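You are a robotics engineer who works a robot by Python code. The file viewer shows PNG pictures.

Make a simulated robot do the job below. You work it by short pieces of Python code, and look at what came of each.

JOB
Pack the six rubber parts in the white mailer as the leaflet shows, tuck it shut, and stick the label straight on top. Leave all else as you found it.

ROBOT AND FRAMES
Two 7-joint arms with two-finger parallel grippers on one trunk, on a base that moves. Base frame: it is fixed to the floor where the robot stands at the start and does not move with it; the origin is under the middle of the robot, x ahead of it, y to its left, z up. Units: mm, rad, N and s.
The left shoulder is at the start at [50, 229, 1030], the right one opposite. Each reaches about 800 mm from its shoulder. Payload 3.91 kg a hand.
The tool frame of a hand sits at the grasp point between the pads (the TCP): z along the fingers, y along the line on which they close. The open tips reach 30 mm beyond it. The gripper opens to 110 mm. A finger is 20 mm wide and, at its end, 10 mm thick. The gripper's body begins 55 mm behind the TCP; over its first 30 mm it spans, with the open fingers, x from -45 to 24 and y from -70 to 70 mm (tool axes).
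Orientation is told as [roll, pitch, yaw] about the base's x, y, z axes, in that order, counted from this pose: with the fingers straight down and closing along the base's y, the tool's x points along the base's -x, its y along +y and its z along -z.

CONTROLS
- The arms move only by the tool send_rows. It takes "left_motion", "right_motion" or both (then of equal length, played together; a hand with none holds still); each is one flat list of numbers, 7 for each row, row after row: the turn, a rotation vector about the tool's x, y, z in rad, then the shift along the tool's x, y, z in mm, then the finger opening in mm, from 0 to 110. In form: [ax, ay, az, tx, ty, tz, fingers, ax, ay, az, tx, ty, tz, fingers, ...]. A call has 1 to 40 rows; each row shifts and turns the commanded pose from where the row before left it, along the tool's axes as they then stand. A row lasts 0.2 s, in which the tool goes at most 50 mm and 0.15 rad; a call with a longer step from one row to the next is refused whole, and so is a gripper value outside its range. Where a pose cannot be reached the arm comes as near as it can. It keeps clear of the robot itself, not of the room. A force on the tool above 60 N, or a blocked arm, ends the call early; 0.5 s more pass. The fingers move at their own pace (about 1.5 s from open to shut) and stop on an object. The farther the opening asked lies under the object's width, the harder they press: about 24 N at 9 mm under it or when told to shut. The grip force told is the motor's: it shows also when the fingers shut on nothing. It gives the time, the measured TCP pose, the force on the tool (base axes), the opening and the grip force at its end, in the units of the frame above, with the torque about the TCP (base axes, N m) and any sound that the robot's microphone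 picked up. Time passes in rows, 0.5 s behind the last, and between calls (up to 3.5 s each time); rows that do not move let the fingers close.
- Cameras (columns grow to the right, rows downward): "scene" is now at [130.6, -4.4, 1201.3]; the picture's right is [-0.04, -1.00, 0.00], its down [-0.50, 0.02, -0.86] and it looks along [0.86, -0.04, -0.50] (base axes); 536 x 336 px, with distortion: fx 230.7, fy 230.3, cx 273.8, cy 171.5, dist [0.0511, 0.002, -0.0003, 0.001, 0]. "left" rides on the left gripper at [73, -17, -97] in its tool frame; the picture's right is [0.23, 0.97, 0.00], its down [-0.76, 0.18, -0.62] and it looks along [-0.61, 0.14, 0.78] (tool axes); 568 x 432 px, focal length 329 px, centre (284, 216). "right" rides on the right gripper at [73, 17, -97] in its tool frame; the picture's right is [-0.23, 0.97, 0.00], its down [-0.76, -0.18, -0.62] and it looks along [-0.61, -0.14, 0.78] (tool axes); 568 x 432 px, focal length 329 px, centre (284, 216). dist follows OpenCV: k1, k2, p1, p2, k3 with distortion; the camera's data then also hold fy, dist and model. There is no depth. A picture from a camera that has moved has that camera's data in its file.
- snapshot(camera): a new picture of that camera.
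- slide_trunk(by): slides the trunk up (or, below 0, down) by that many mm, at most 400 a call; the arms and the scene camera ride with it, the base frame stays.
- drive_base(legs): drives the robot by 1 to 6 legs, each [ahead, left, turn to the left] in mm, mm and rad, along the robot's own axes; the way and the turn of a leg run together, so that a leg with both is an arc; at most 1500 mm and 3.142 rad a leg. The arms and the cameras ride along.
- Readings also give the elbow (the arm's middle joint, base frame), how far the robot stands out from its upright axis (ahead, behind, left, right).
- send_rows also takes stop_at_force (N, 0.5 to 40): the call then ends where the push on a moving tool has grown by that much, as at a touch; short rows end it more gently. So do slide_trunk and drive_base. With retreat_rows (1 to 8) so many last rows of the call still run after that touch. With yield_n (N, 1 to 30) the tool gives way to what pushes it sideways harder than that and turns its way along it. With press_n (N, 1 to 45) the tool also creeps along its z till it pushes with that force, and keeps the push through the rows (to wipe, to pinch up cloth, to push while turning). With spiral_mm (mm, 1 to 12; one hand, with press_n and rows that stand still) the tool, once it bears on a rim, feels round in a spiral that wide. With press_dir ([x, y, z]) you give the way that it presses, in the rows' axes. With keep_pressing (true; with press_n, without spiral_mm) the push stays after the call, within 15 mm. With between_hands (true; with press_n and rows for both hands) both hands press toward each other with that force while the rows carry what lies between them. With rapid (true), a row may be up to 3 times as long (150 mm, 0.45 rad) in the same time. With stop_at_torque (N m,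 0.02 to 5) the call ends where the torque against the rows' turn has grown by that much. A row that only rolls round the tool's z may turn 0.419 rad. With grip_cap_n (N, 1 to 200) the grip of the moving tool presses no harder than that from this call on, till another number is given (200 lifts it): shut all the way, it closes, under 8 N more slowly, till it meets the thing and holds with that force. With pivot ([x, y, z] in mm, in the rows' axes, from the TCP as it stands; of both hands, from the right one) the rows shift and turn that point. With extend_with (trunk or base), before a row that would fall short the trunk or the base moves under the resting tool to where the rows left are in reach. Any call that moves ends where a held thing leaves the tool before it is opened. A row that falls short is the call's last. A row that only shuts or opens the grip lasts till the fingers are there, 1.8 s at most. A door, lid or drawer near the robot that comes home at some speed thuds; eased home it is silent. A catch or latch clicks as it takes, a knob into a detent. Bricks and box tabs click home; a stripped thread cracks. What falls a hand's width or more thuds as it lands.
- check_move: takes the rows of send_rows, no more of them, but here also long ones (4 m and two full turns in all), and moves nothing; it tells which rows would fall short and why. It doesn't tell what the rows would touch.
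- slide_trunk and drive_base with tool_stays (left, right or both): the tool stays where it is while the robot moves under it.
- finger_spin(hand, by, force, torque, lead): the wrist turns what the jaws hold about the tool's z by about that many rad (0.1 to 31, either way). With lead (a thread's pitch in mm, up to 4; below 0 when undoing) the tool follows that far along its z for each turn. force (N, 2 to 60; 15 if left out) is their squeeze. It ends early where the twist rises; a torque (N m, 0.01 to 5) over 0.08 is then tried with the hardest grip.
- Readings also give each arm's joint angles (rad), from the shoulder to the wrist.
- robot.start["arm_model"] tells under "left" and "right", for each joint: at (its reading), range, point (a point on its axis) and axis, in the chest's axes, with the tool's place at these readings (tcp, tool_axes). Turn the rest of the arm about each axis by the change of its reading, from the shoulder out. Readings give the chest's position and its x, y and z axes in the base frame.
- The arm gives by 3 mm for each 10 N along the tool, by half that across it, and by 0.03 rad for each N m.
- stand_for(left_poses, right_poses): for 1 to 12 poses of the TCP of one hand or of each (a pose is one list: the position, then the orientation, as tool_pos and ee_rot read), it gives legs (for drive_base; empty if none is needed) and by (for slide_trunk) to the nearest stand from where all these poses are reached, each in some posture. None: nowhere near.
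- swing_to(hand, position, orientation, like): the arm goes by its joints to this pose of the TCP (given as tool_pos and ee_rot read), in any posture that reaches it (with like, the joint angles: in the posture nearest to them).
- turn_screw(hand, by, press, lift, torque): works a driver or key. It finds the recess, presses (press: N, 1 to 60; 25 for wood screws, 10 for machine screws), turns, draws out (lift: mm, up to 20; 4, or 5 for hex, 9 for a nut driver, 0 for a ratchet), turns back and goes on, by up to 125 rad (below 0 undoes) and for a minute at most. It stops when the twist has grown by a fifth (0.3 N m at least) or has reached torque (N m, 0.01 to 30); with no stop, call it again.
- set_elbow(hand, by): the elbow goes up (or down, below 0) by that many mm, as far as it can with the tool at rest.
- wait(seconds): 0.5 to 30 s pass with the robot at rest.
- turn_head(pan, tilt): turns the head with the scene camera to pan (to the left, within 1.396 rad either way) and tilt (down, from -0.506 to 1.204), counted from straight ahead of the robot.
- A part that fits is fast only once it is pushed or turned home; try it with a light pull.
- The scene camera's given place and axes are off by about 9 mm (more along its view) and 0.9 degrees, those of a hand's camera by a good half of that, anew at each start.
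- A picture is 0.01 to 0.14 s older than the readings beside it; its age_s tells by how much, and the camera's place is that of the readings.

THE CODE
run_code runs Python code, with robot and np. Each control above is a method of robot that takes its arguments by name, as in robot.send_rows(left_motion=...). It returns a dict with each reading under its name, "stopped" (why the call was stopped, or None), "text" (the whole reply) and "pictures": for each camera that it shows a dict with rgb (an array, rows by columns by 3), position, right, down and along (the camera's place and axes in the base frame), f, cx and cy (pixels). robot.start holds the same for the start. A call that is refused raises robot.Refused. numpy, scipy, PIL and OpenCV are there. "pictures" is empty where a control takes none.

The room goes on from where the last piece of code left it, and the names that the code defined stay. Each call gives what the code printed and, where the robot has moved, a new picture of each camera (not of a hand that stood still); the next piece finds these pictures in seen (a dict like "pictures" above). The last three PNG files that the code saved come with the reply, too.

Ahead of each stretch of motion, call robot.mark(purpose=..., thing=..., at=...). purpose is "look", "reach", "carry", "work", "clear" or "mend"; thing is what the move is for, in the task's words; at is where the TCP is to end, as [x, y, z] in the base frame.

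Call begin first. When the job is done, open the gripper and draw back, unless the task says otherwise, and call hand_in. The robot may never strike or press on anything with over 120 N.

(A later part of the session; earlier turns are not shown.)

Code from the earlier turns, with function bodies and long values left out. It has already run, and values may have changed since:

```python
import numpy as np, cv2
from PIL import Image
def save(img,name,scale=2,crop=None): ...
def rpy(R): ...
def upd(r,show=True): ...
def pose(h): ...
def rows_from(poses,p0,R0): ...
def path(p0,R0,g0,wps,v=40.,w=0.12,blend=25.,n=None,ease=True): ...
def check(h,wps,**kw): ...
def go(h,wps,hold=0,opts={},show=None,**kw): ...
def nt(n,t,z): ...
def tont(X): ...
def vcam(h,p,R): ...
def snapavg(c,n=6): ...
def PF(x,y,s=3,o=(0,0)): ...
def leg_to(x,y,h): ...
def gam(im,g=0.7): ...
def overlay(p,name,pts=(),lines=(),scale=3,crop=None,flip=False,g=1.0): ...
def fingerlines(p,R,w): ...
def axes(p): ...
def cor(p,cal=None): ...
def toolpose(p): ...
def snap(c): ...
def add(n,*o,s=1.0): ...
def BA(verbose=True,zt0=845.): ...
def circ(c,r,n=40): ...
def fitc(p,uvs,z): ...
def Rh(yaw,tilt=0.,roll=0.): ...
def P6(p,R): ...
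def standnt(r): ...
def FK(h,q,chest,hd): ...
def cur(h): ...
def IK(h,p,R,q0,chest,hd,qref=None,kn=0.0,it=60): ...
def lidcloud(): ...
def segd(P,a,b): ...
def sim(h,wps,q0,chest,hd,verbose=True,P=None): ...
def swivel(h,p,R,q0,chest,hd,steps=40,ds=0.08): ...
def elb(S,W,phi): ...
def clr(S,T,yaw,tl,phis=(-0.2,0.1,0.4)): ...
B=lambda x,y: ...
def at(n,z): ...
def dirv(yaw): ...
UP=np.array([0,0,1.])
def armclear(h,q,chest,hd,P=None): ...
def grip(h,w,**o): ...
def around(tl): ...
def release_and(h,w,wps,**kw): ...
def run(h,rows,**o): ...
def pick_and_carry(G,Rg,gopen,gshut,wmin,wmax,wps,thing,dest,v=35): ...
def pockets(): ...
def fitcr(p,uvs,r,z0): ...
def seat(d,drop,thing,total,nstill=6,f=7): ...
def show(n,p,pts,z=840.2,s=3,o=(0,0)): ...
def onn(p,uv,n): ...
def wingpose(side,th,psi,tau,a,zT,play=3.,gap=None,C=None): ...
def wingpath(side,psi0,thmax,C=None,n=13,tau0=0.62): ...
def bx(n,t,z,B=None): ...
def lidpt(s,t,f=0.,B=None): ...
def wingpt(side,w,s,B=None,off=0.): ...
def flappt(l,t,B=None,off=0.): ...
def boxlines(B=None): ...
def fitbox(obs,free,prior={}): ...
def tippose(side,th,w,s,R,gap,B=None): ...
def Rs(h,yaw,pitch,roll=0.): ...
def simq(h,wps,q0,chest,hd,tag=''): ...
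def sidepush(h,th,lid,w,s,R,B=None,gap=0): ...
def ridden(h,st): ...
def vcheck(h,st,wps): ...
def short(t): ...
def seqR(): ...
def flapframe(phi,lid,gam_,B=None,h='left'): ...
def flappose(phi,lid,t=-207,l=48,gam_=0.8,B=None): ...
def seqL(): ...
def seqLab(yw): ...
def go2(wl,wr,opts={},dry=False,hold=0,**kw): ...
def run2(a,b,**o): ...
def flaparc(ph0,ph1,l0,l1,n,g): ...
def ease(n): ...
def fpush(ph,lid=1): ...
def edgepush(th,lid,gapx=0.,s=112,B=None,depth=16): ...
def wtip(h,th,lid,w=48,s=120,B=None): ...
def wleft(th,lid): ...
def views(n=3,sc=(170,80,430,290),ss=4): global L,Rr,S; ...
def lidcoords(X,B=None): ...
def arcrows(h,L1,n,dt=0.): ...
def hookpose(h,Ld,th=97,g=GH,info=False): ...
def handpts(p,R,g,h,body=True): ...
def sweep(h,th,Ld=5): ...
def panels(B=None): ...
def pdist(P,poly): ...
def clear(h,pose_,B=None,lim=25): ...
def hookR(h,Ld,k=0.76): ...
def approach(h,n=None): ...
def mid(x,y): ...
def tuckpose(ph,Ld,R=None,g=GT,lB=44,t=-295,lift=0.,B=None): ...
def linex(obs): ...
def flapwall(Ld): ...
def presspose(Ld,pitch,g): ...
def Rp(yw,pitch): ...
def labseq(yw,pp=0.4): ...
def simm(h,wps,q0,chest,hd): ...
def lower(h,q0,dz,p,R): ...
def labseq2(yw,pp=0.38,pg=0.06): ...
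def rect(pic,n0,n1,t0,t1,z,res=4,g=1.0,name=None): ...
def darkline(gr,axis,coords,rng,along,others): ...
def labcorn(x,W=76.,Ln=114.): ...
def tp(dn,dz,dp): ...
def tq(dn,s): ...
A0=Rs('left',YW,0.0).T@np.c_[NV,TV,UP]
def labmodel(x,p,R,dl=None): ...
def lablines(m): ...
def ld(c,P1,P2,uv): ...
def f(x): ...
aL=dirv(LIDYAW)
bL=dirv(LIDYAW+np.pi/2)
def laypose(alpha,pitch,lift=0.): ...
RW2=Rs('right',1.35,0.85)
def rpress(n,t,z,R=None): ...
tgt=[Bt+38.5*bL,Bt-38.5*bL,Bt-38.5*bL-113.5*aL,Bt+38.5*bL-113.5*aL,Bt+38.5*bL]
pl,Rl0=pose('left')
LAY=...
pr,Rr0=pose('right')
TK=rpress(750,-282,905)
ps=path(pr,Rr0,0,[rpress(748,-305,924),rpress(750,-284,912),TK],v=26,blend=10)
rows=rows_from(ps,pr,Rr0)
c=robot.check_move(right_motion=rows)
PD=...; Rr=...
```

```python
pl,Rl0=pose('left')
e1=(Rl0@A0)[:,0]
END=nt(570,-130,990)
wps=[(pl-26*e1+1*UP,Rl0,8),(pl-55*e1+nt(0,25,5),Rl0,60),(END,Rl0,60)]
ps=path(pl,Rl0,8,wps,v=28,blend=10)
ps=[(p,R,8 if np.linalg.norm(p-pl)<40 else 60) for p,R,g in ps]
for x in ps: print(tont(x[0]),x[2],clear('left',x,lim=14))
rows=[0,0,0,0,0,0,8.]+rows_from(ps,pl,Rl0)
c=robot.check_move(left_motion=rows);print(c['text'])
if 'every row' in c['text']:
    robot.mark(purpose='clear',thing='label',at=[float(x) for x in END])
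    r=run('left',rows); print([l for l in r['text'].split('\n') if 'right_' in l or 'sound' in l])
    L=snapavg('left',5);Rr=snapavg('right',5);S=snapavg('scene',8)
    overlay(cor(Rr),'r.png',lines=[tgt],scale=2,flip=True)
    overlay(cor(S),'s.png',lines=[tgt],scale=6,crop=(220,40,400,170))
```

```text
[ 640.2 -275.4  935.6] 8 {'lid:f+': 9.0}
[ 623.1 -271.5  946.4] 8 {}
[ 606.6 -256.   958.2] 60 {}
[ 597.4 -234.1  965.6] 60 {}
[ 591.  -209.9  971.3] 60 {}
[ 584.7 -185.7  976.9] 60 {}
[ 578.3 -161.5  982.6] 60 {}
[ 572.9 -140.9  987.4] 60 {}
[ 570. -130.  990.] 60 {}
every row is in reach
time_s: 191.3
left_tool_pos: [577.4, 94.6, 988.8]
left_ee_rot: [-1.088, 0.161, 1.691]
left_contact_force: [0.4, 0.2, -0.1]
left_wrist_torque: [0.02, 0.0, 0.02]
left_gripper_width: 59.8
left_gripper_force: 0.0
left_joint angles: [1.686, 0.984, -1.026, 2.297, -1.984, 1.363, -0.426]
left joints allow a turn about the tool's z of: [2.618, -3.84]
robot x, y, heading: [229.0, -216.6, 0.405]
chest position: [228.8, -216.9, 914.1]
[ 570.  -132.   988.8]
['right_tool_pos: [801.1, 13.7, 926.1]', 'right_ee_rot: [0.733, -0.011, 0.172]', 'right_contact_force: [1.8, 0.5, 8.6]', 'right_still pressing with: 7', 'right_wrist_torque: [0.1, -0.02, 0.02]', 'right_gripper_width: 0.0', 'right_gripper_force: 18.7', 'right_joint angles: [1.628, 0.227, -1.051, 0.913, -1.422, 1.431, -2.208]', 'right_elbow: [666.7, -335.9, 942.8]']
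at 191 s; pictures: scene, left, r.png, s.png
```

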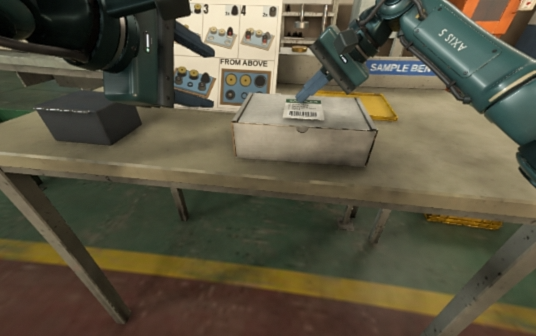

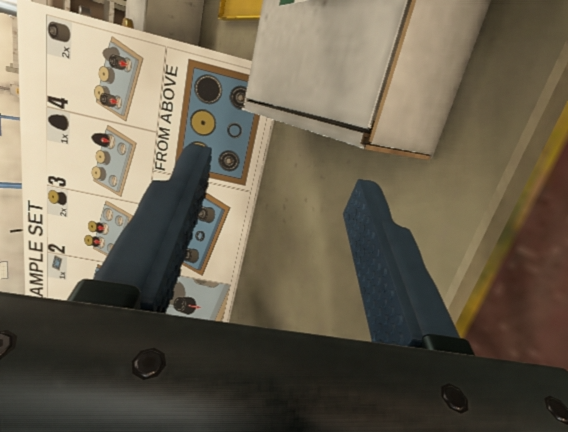

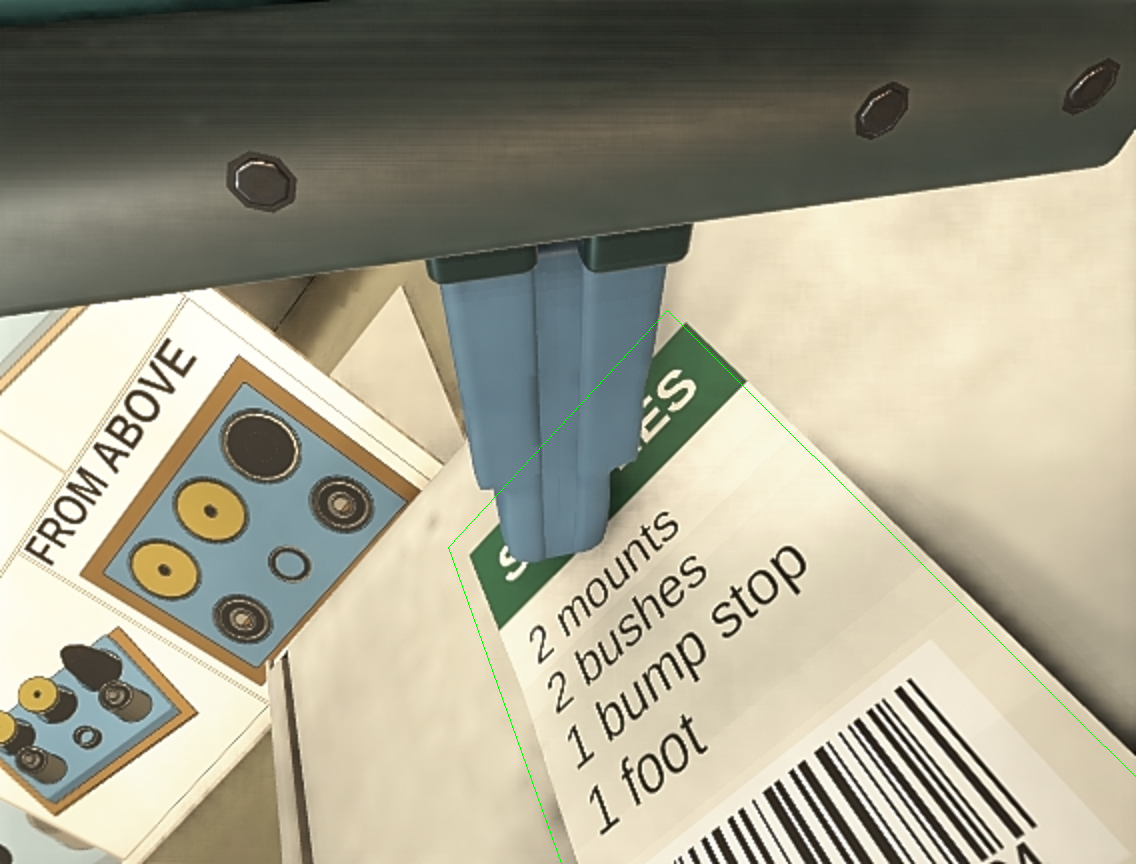

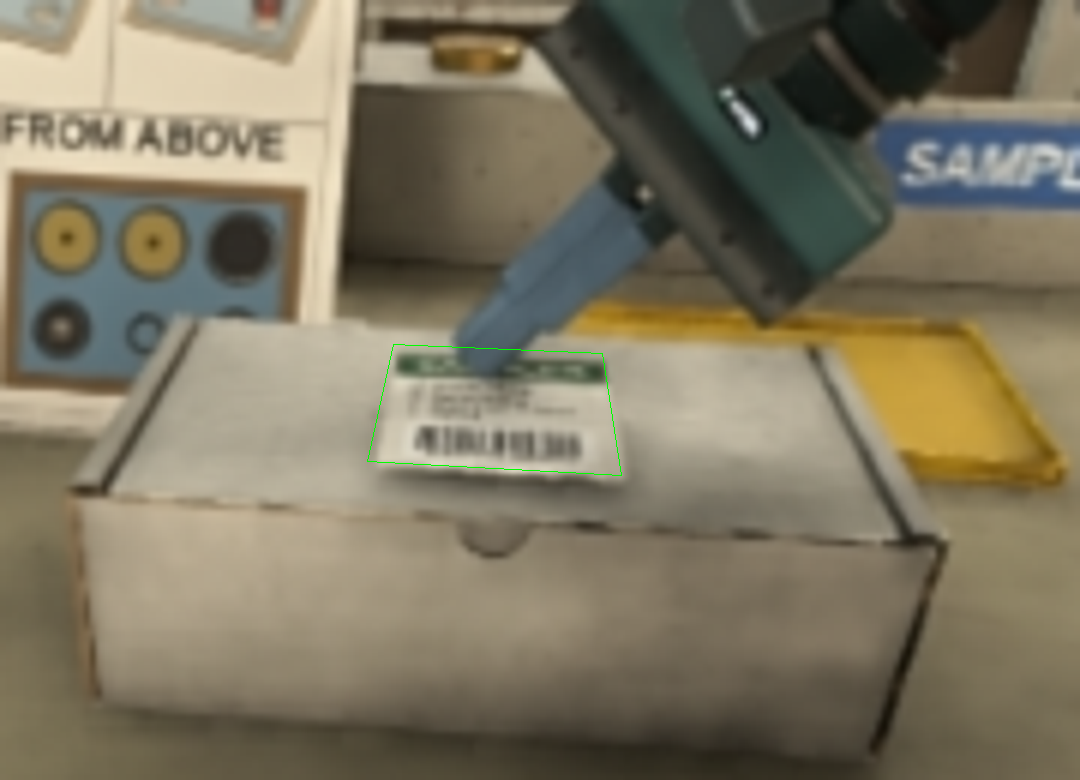

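```python
pr,Rr0=pose('right')
def wipe(pts,step=10):
    """pts: (d along the label, d to the left) from the present tip"""
    p0,R0=pose('right'); P=[np.zeros(2)]+[np.array(q,float) for q in pts]
    wps=[(p0+q[0]*aL+q[1]*bL,R0,0) for q in P[1:]]
    ps=path(p0,R0,0,wps,v=step,blend=4); return rows_from(ps,p0,R0),ps
rows,ps=wipe([(-26,0)],8)
robot.mark(purpose='work',thing='label',at=[float(x) for x in ps[-1][0]])
r=run('right',rows,press_n=6,press_dir=PD,keep_pressing=True)
Rr=snapavg('right',5);S=snapavg('scene',8)
overlay(cor(Rr),'r.png',lines=[tgt],scale=2,flip=True)
overlay(cor(S),'s.png',lines=[tgt]+boxlines()[4:],scale=6,crop=(220,40,400,170))
```

```text
time_s: 192.8
right_tool_pos: [778.8, 3.8, 926.5]
right_ee_rot: [0.733, -0.012, 0.169]
right_contact_force: [4.2, 1.2, 6.6]
right_still pressing with: 6
right_wrist_torque: [0.09, -0.09, -0.05]
right_gripper_width: 0.0
right_gripper_force: 19.2
right_joint angles: [1.6, 0.302, -1.049, 1.098, -1.429, 1.415, -2.098]
right joints allow a turn about the tool's z of: [5.236, -0.873]
robot x, y, heading: [229.0, -216.6, 0.405]
chest position: [229.1, -216.9, 914.1]
[ 721.8 -292.6  926.5]
at 193 s; pictures: scene, right, r.png, s.png
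```

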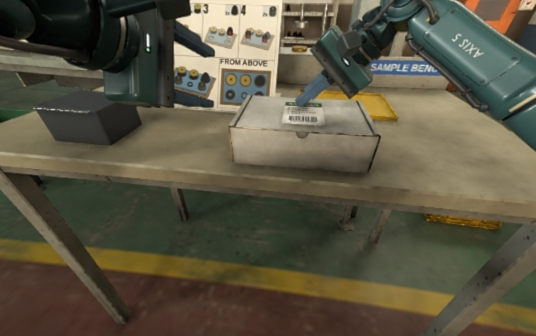

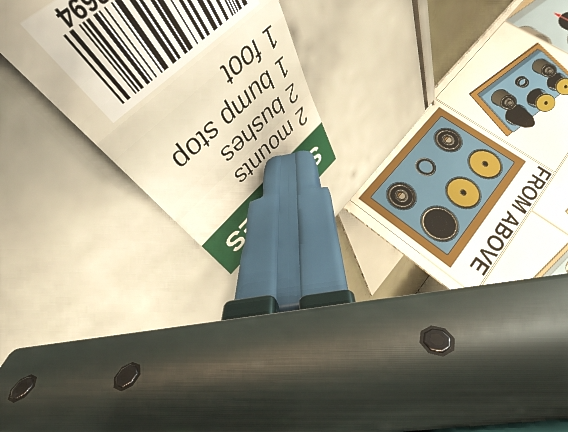

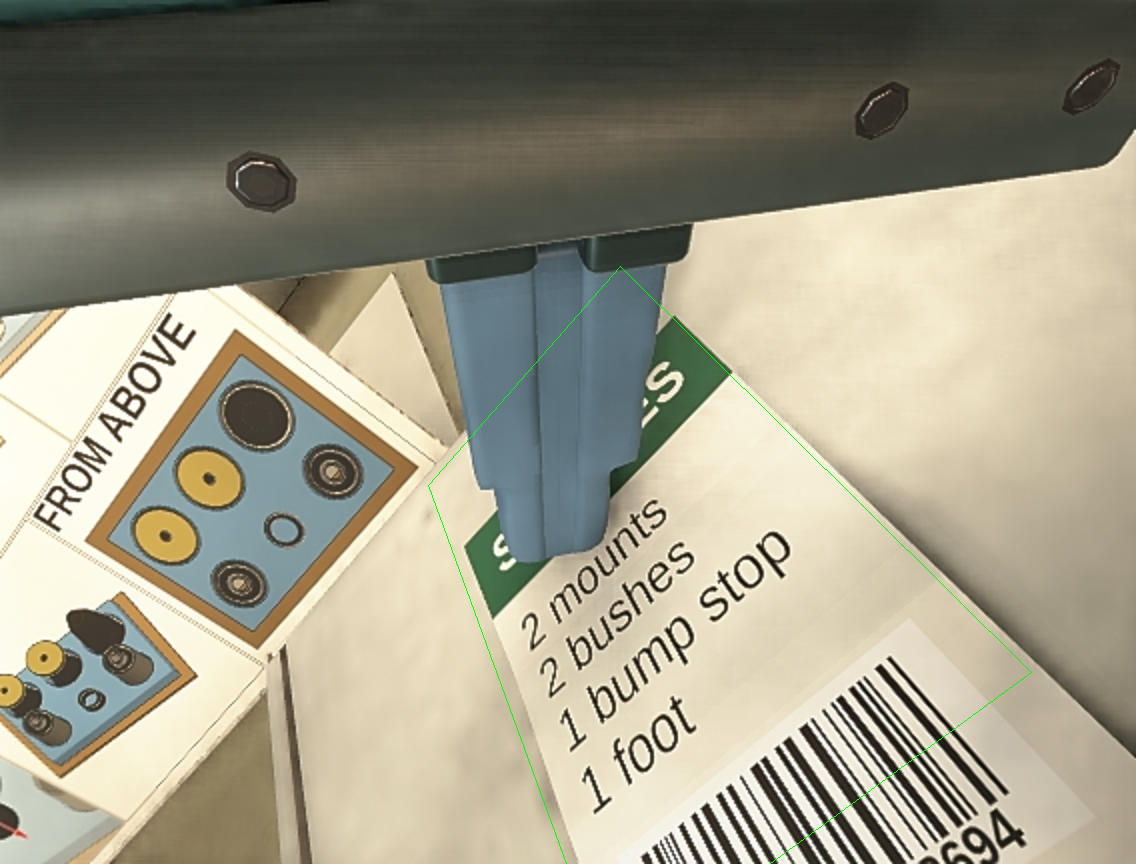

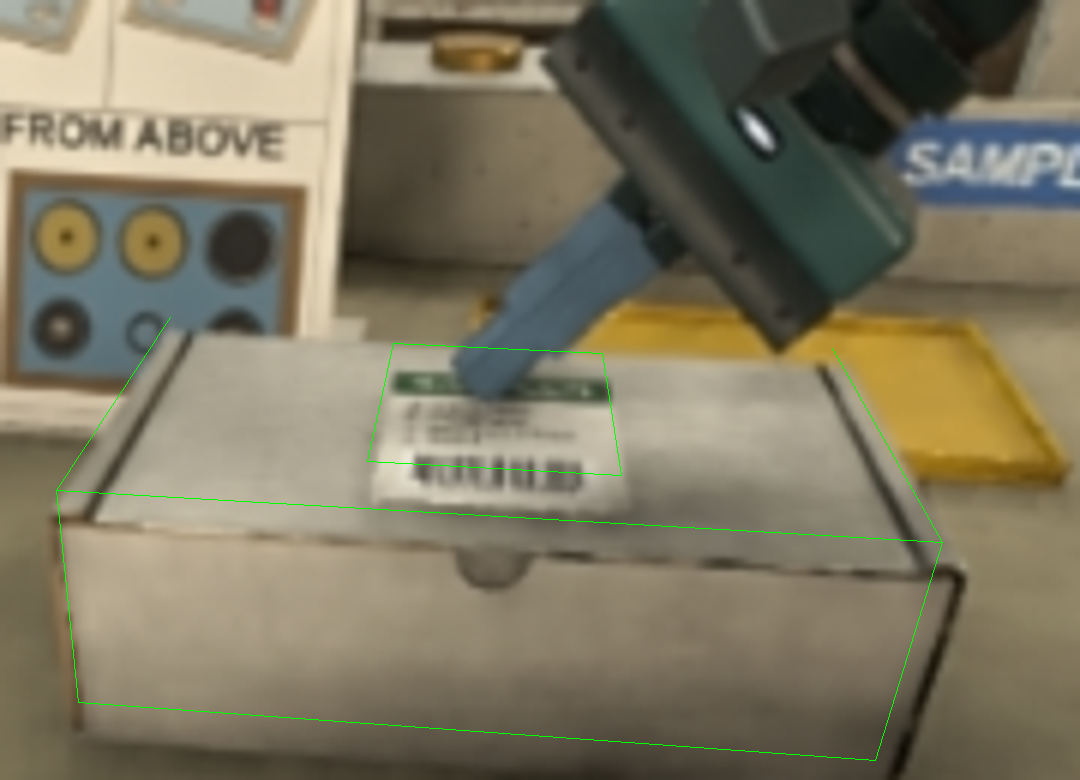

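```python
Rr=snapavg('right',8)
im,ns,ts=rect(Rr,620,800,-380,-150,900,res=5,name='r.png')
S=snapavg('scene',10)
im,ns,ts=rect(S,590,800,-420,-140,900,res=4,name='s.png')
pr,Rr0=pose('right');print('tip',tont(pr+Rr0@np.array([0,-10,26.8])))
```

```text
tip [ 724.4 -282.4  899.9]
at 193 s; pictures: r.png, s.png
```

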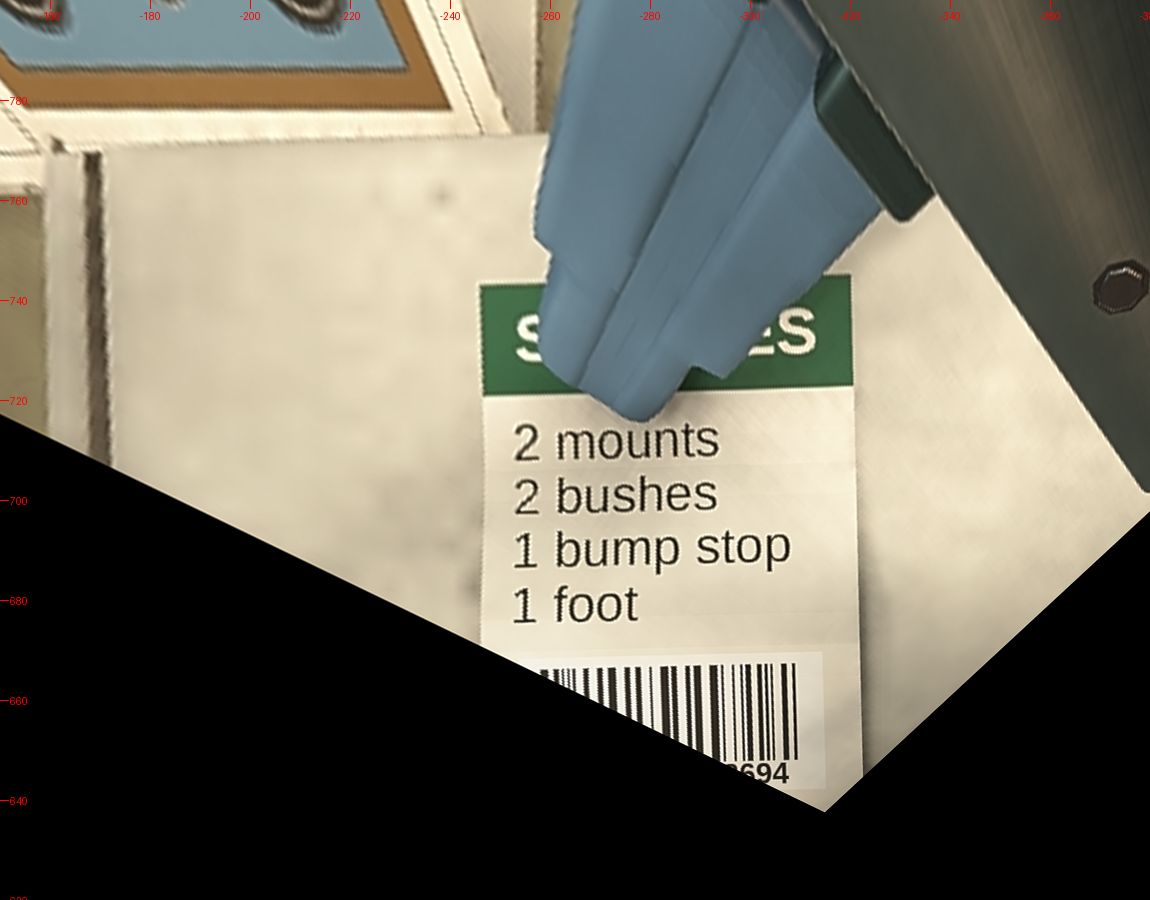

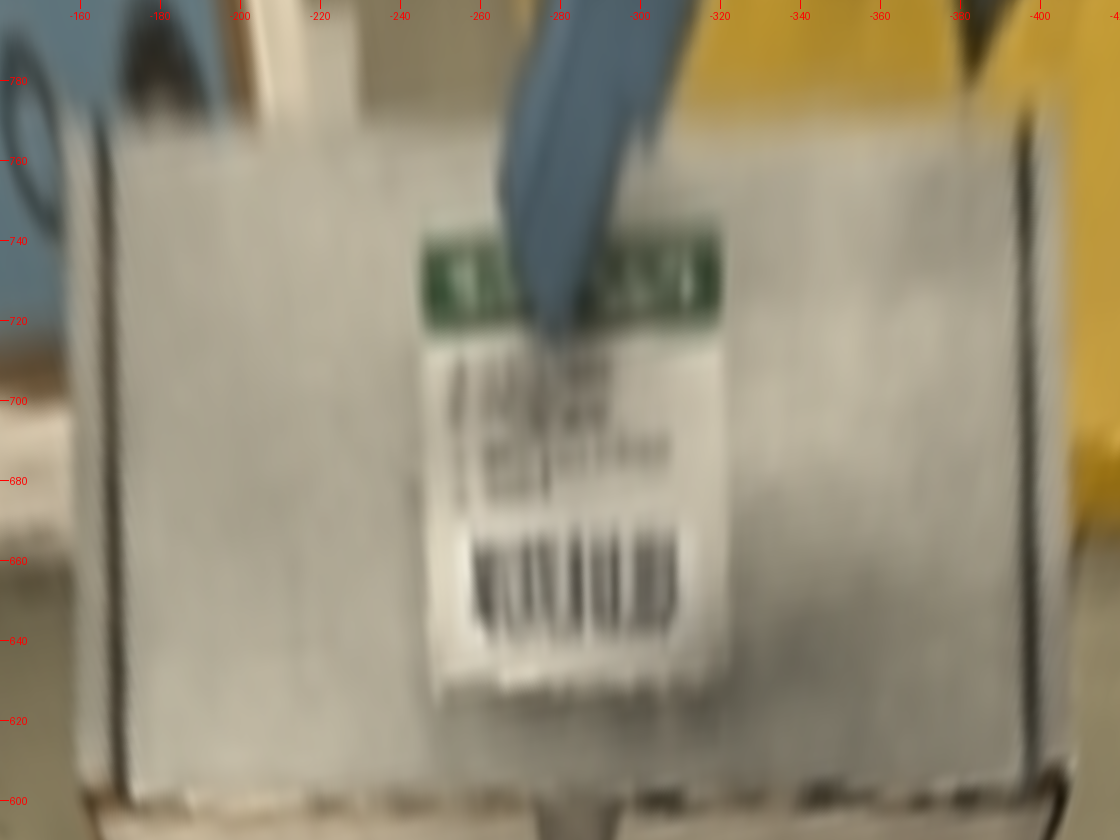

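```python
def dab(dn,dt=0.,F=7,n=5):
    p0,R0=pose('right'); d=dn*aL+dt*bL; L_=np.linalg.norm(d); k=max(2,int(np.ceil(L_/16)))
    ps=[(p0+4.5*UP,R0,0)]+[(p0+d*(i+1)/k+(6 if i<k-1 else 2.5)*UP,R0,0) for i in range(k)]
    robot.mark(purpose='work',thing='label',at=[float(x) for x in p0+d])
    r=robot.send_rows(right_motion=rows_from(ps,p0,R0)); upd(r,False)
    if r['stopped']: print('STOPPED',r['stopped']); return r
    f0=r['right_contact_force']; z0=r['right_tool_pos'][2]
    r=robot.send_rows(right_motion=[0,0,0,0,0,0,0.]*n,press_n=F,press_dir=PD); upd(r,False)
    p,R=pose('right'); print('before',f0,z0,'tip',tont(p+R@np.array([0,-10,26.8])),'force',r['right_contact_force'],r.get('right_mean force'),r['stopped'],[l for l in r['text'].split('\n') if 'sound' in l or 'heard' in l]); return r
r=dab(-21)
Rr=snapavg('right',8);S=snapavg('scene',10)
save(np.ascontiguousarray(Rr['rgb'][::-1,::-1]),'r.png',3,(180,110,568,432))
save(S['rgb'],'s.png',10,(260,85,350,135))
```

```text
before [2.7, 0.7, 3.3] 926.5 tip [ 703.2 -282.8  899.5] force [3.3, 0.1, 8.3] [3.59, 0.18, 5.66] None []
at 195 s; pictures: scene, right, r.png, s.png
```

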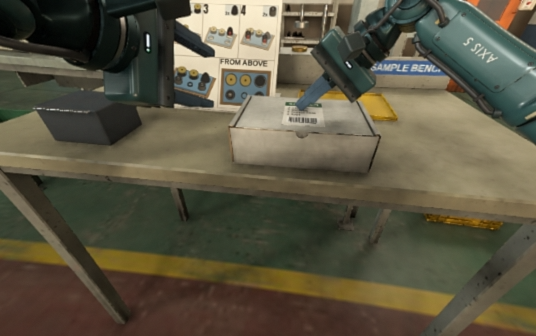

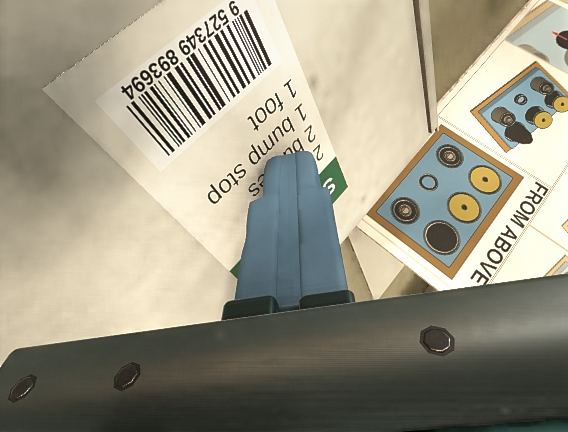

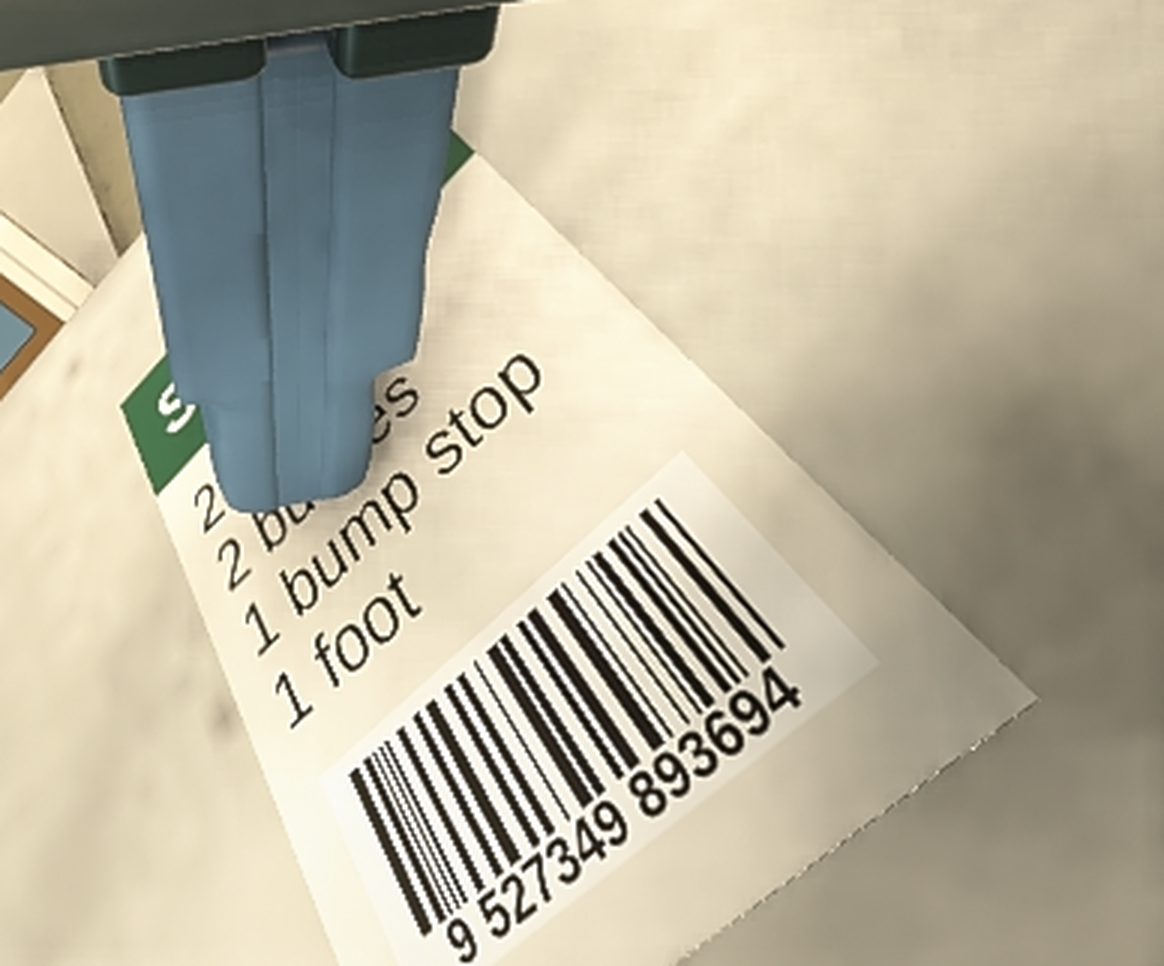

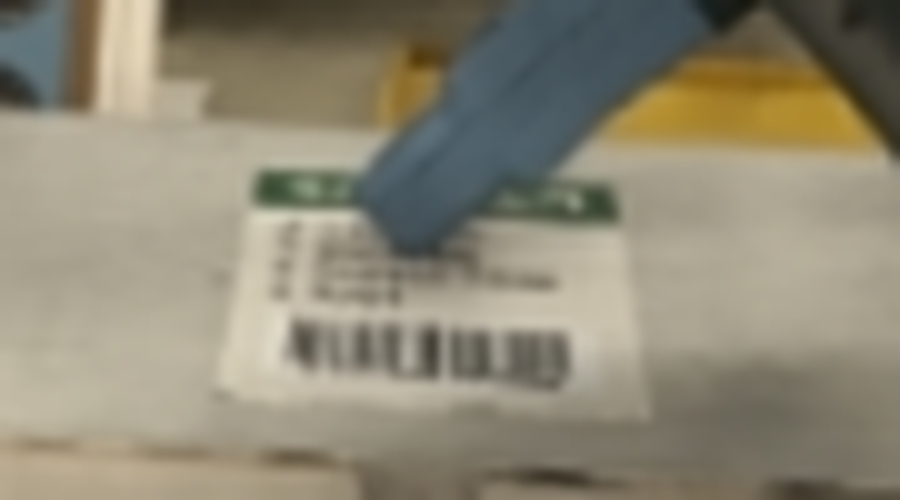

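```python
def dab(dn,dt=0.,F=7,n=6):
    p0,R0=pose('right'); d=dn*aL+dt*bL
    ps=[(p0+6.5*UP,R0,0),(p0+d*0.5+9*UP,R0,0),(p0+d+7*UP,R0,0),(p0+d+4*UP,R0,0)]
    robot.mark(purpose='work',thing='label',at=[float(x) for x in p0+d])
    r=robot.send_rows(right_motion=rows_from(ps,p0,R0)); upd(r,False)
    if r['stopped']: print('STOPPED',r['stopped']); return r
    f0=r['right_contact_force']; z0=r['right_tool_pos'][2]
    r=robot.send_rows(right_motion=[0,0,0,0,0,0,0.]*n,press_n=F,press_dir=PD); upd(r,False)
    p,R=pose('right'); print('before',f0,z0,'tip',tont(p+R@np.array([0,-10,26.8])),'force',r['right_contact_force'],r.get('right_mean force'),r['stopped']); return r
for dn in(-21,-21,-19):
    r=dab(dn)
    if r['stopped'] or r['right_contact_force'][2]<4: break
Rr=snapavg('right',8);S=snapavg('scene',10)
save(np.ascontiguousarray(Rr['rgb'][::-1,::-1]),'r.png',2)
save(S['rgb'],'s.png',6,(220,60,400,190))
```

```text
before [0.2, 0.0, 0.1] 925.9 tip [ 680.9 -282.3  897.8] force [1.5, 0.6, 7.9] [-0.11, -0.12, 5.63] None
before [-0.4, 1.3, 0.9] 924.9 tip [ 661.1 -283.8  897.8] force [-0.1, 1.3, 6.7] [0.64, 0.87, 5.39] None
before [-0.4, 0.1, 0.6] 926.3 tip [ 642.4 -283.3  899. ] force [0.0, 1.4, 6.4] [0.59, 0.38, 5.76] None
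at 203 s; pictures: scene, right, r.png, s.png
```

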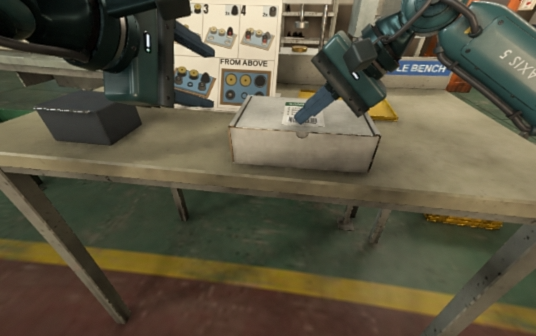

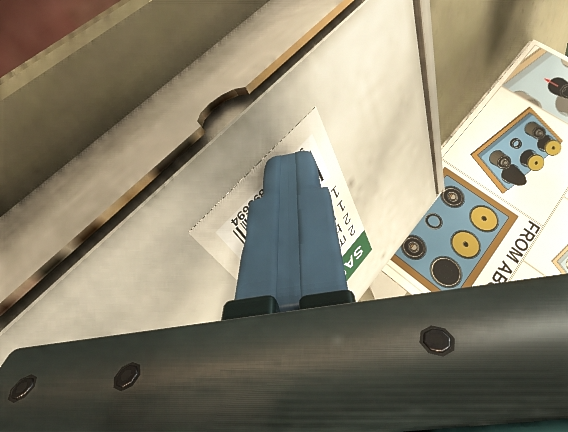

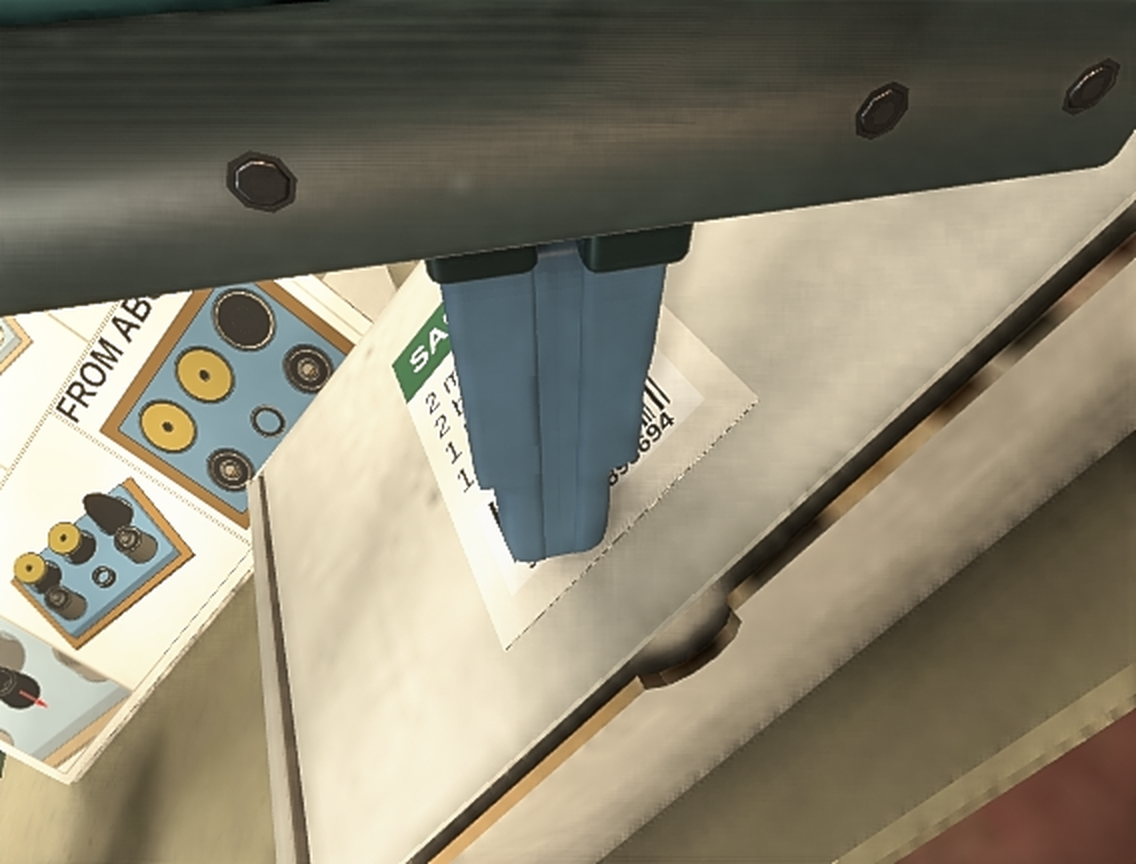

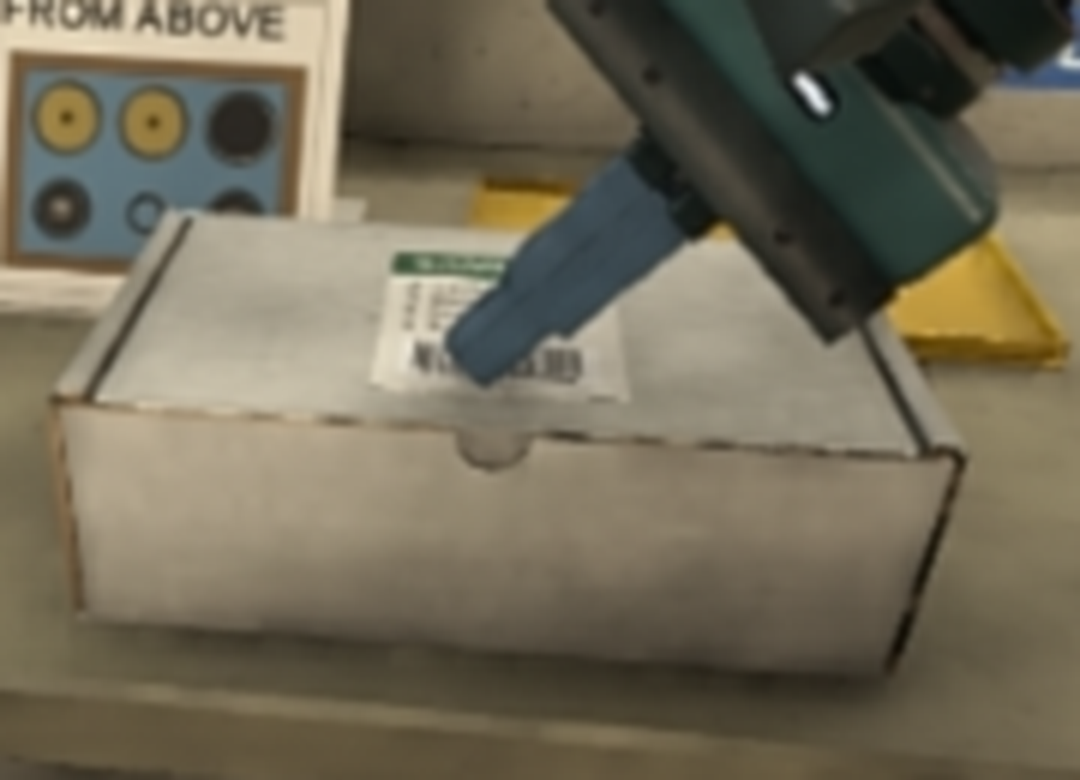

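```python
pr,Rr0=pose('right')
ENDR=nt(640,-430,1045)
ps=path(pr,Rr0,0,[(pr+nt(0,-5,35),Rr0,0),(ENDR,Rr0,60)],v=32,blend=12)
ps=[(p,R,0 if p[2]-pr[2]<28 else 60) for p,R,g in ps]
rows=rows_from(ps,pr,Rr0)
c=robot.check_move(right_motion=rows);print(len(ps),c['text'])
if 'every row' in c['text']:
    robot.mark(purpose='clear',thing='label',at=[float(x) for x in ENDR])
    r=run('right',rows)
    Rr=snapavg('right',8);S=snapavg('scene',12);L=snapavg('left',6)
    save(S['rgb'],'s.png',3,(0,0,440,220))
    im,ns,ts=rect(Rr,585,800,-430,-140,899,res=4,name='r.png')
    im,ns,ts=rect(S,585,800,-430,-140,899,res=4,name='s2.png')
```

```text
8 every row is in reach
time_s: 204.8
right_tool_pos: [755.5, -154.3, 1042.2]
right_ee_rot: [0.727, -0.005, 0.175]
right_contact_force: [0.1, 0.0, 0.2]
right_wrist_torque: [-0.01, 0.01, -0.01]
right_gripper_width: 59.9
right_gripper_force: 0.1
right_joint angles: [1.747, 0.613, -0.89, 1.3, -1.237, 1.724, -2.007]
right joints allow a turn about the tool's z of: [5.236, -1.047]
robot x, y, heading: [229.0, -216.6, 0.405]
chest position: [229.1, -216.7, 914.1]
[ 640.1 -429.9 1042.2]
at 205 s; pictures: scene, right, s.png, r.png, s2.png
```

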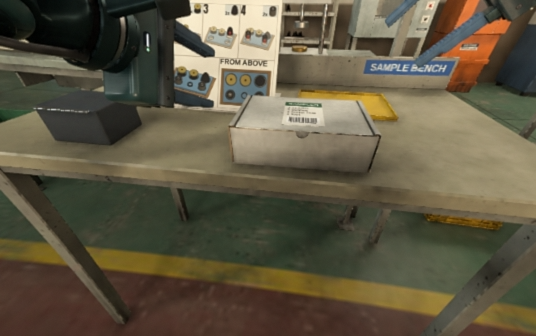

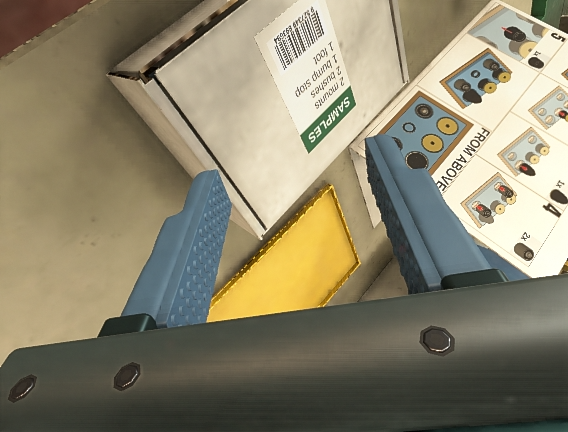

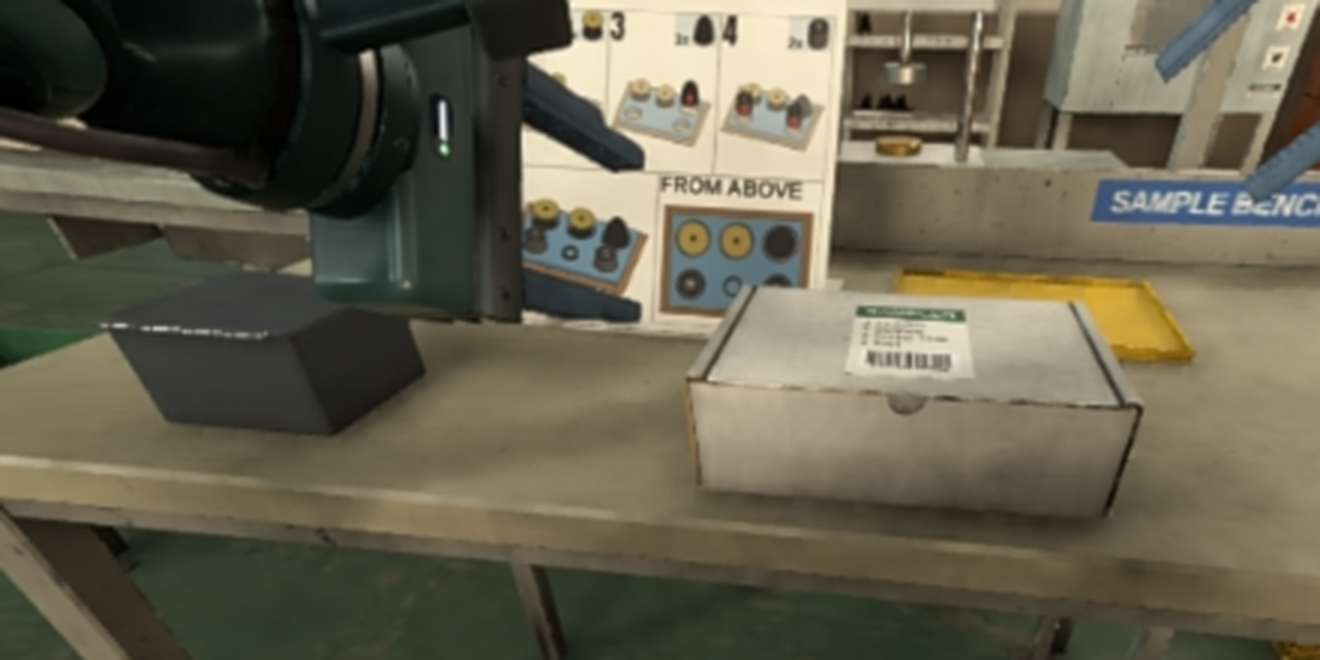

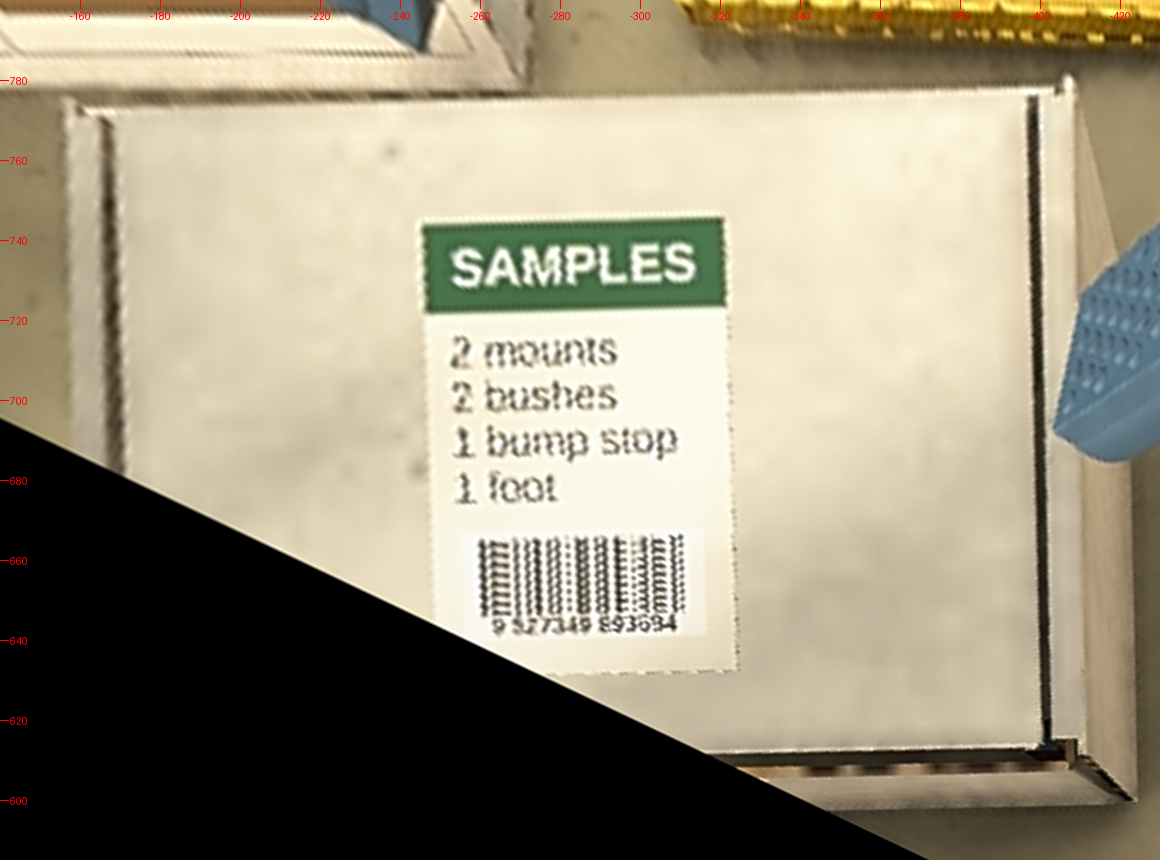

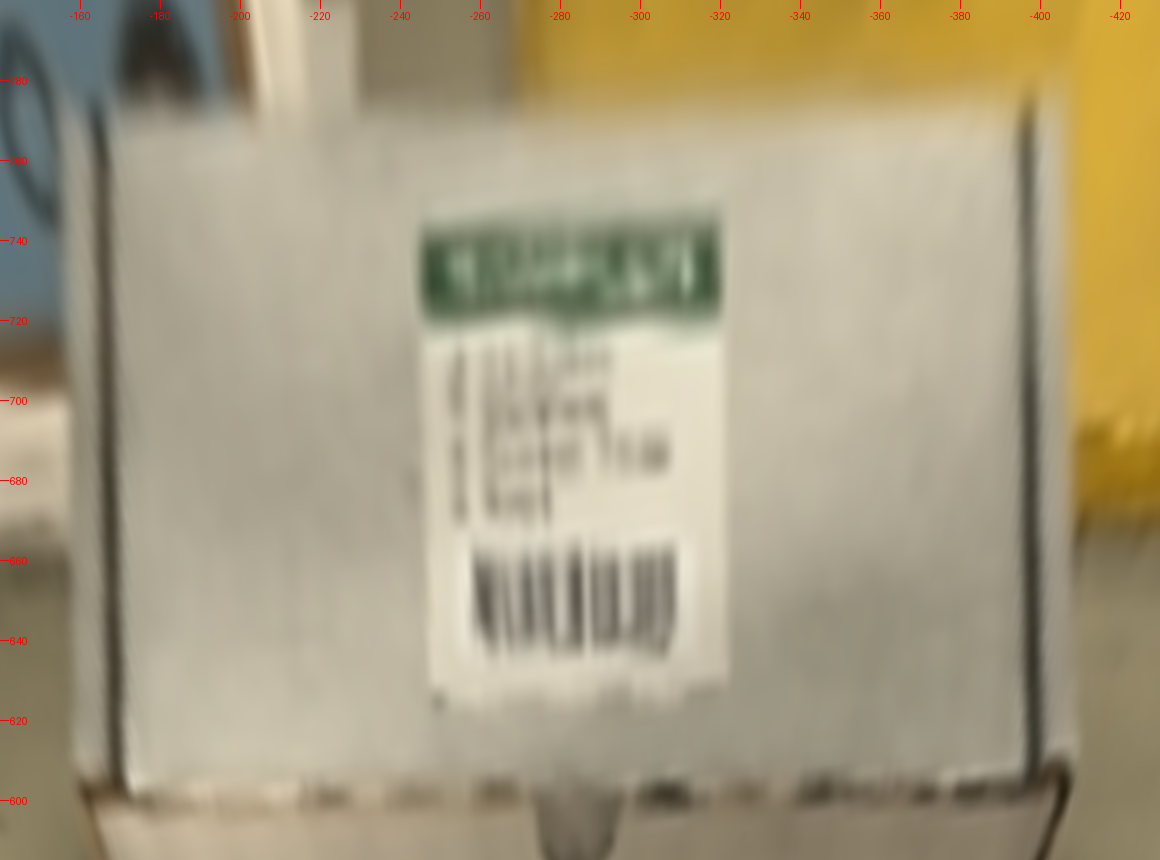

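```python
Rr=snapavg('right',12);L=snapavg('left',12)
im=np.ascontiguousarray(Rr['rgb'][0:280,370:568]); I=Image.fromarray(gam(im,1.2)).resize((198*5,280*5),Image.LANCZOS).rotate(-125,expand=True,resample=Image.BICUBIC); I.save('r.png')
im=np.ascontiguousarray(L['rgb'][30:330,20:280]); I=Image.fromarray(gam(im,0.7)).resize((260*4,300*4),Image.LANCZOS).rotate(-80,expand=True,resample=Image.BICUBIC); I.save('l.png')
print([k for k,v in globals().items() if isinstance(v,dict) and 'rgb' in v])
```

```text
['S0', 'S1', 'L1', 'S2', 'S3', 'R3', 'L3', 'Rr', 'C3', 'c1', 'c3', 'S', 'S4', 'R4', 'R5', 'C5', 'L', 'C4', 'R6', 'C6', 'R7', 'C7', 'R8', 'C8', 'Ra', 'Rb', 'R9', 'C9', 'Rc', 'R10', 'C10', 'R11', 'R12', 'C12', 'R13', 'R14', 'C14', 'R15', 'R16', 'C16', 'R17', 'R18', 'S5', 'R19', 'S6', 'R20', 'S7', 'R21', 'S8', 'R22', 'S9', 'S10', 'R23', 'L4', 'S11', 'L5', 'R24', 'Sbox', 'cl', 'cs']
at 205 s; pictures: r.png, l.png
```

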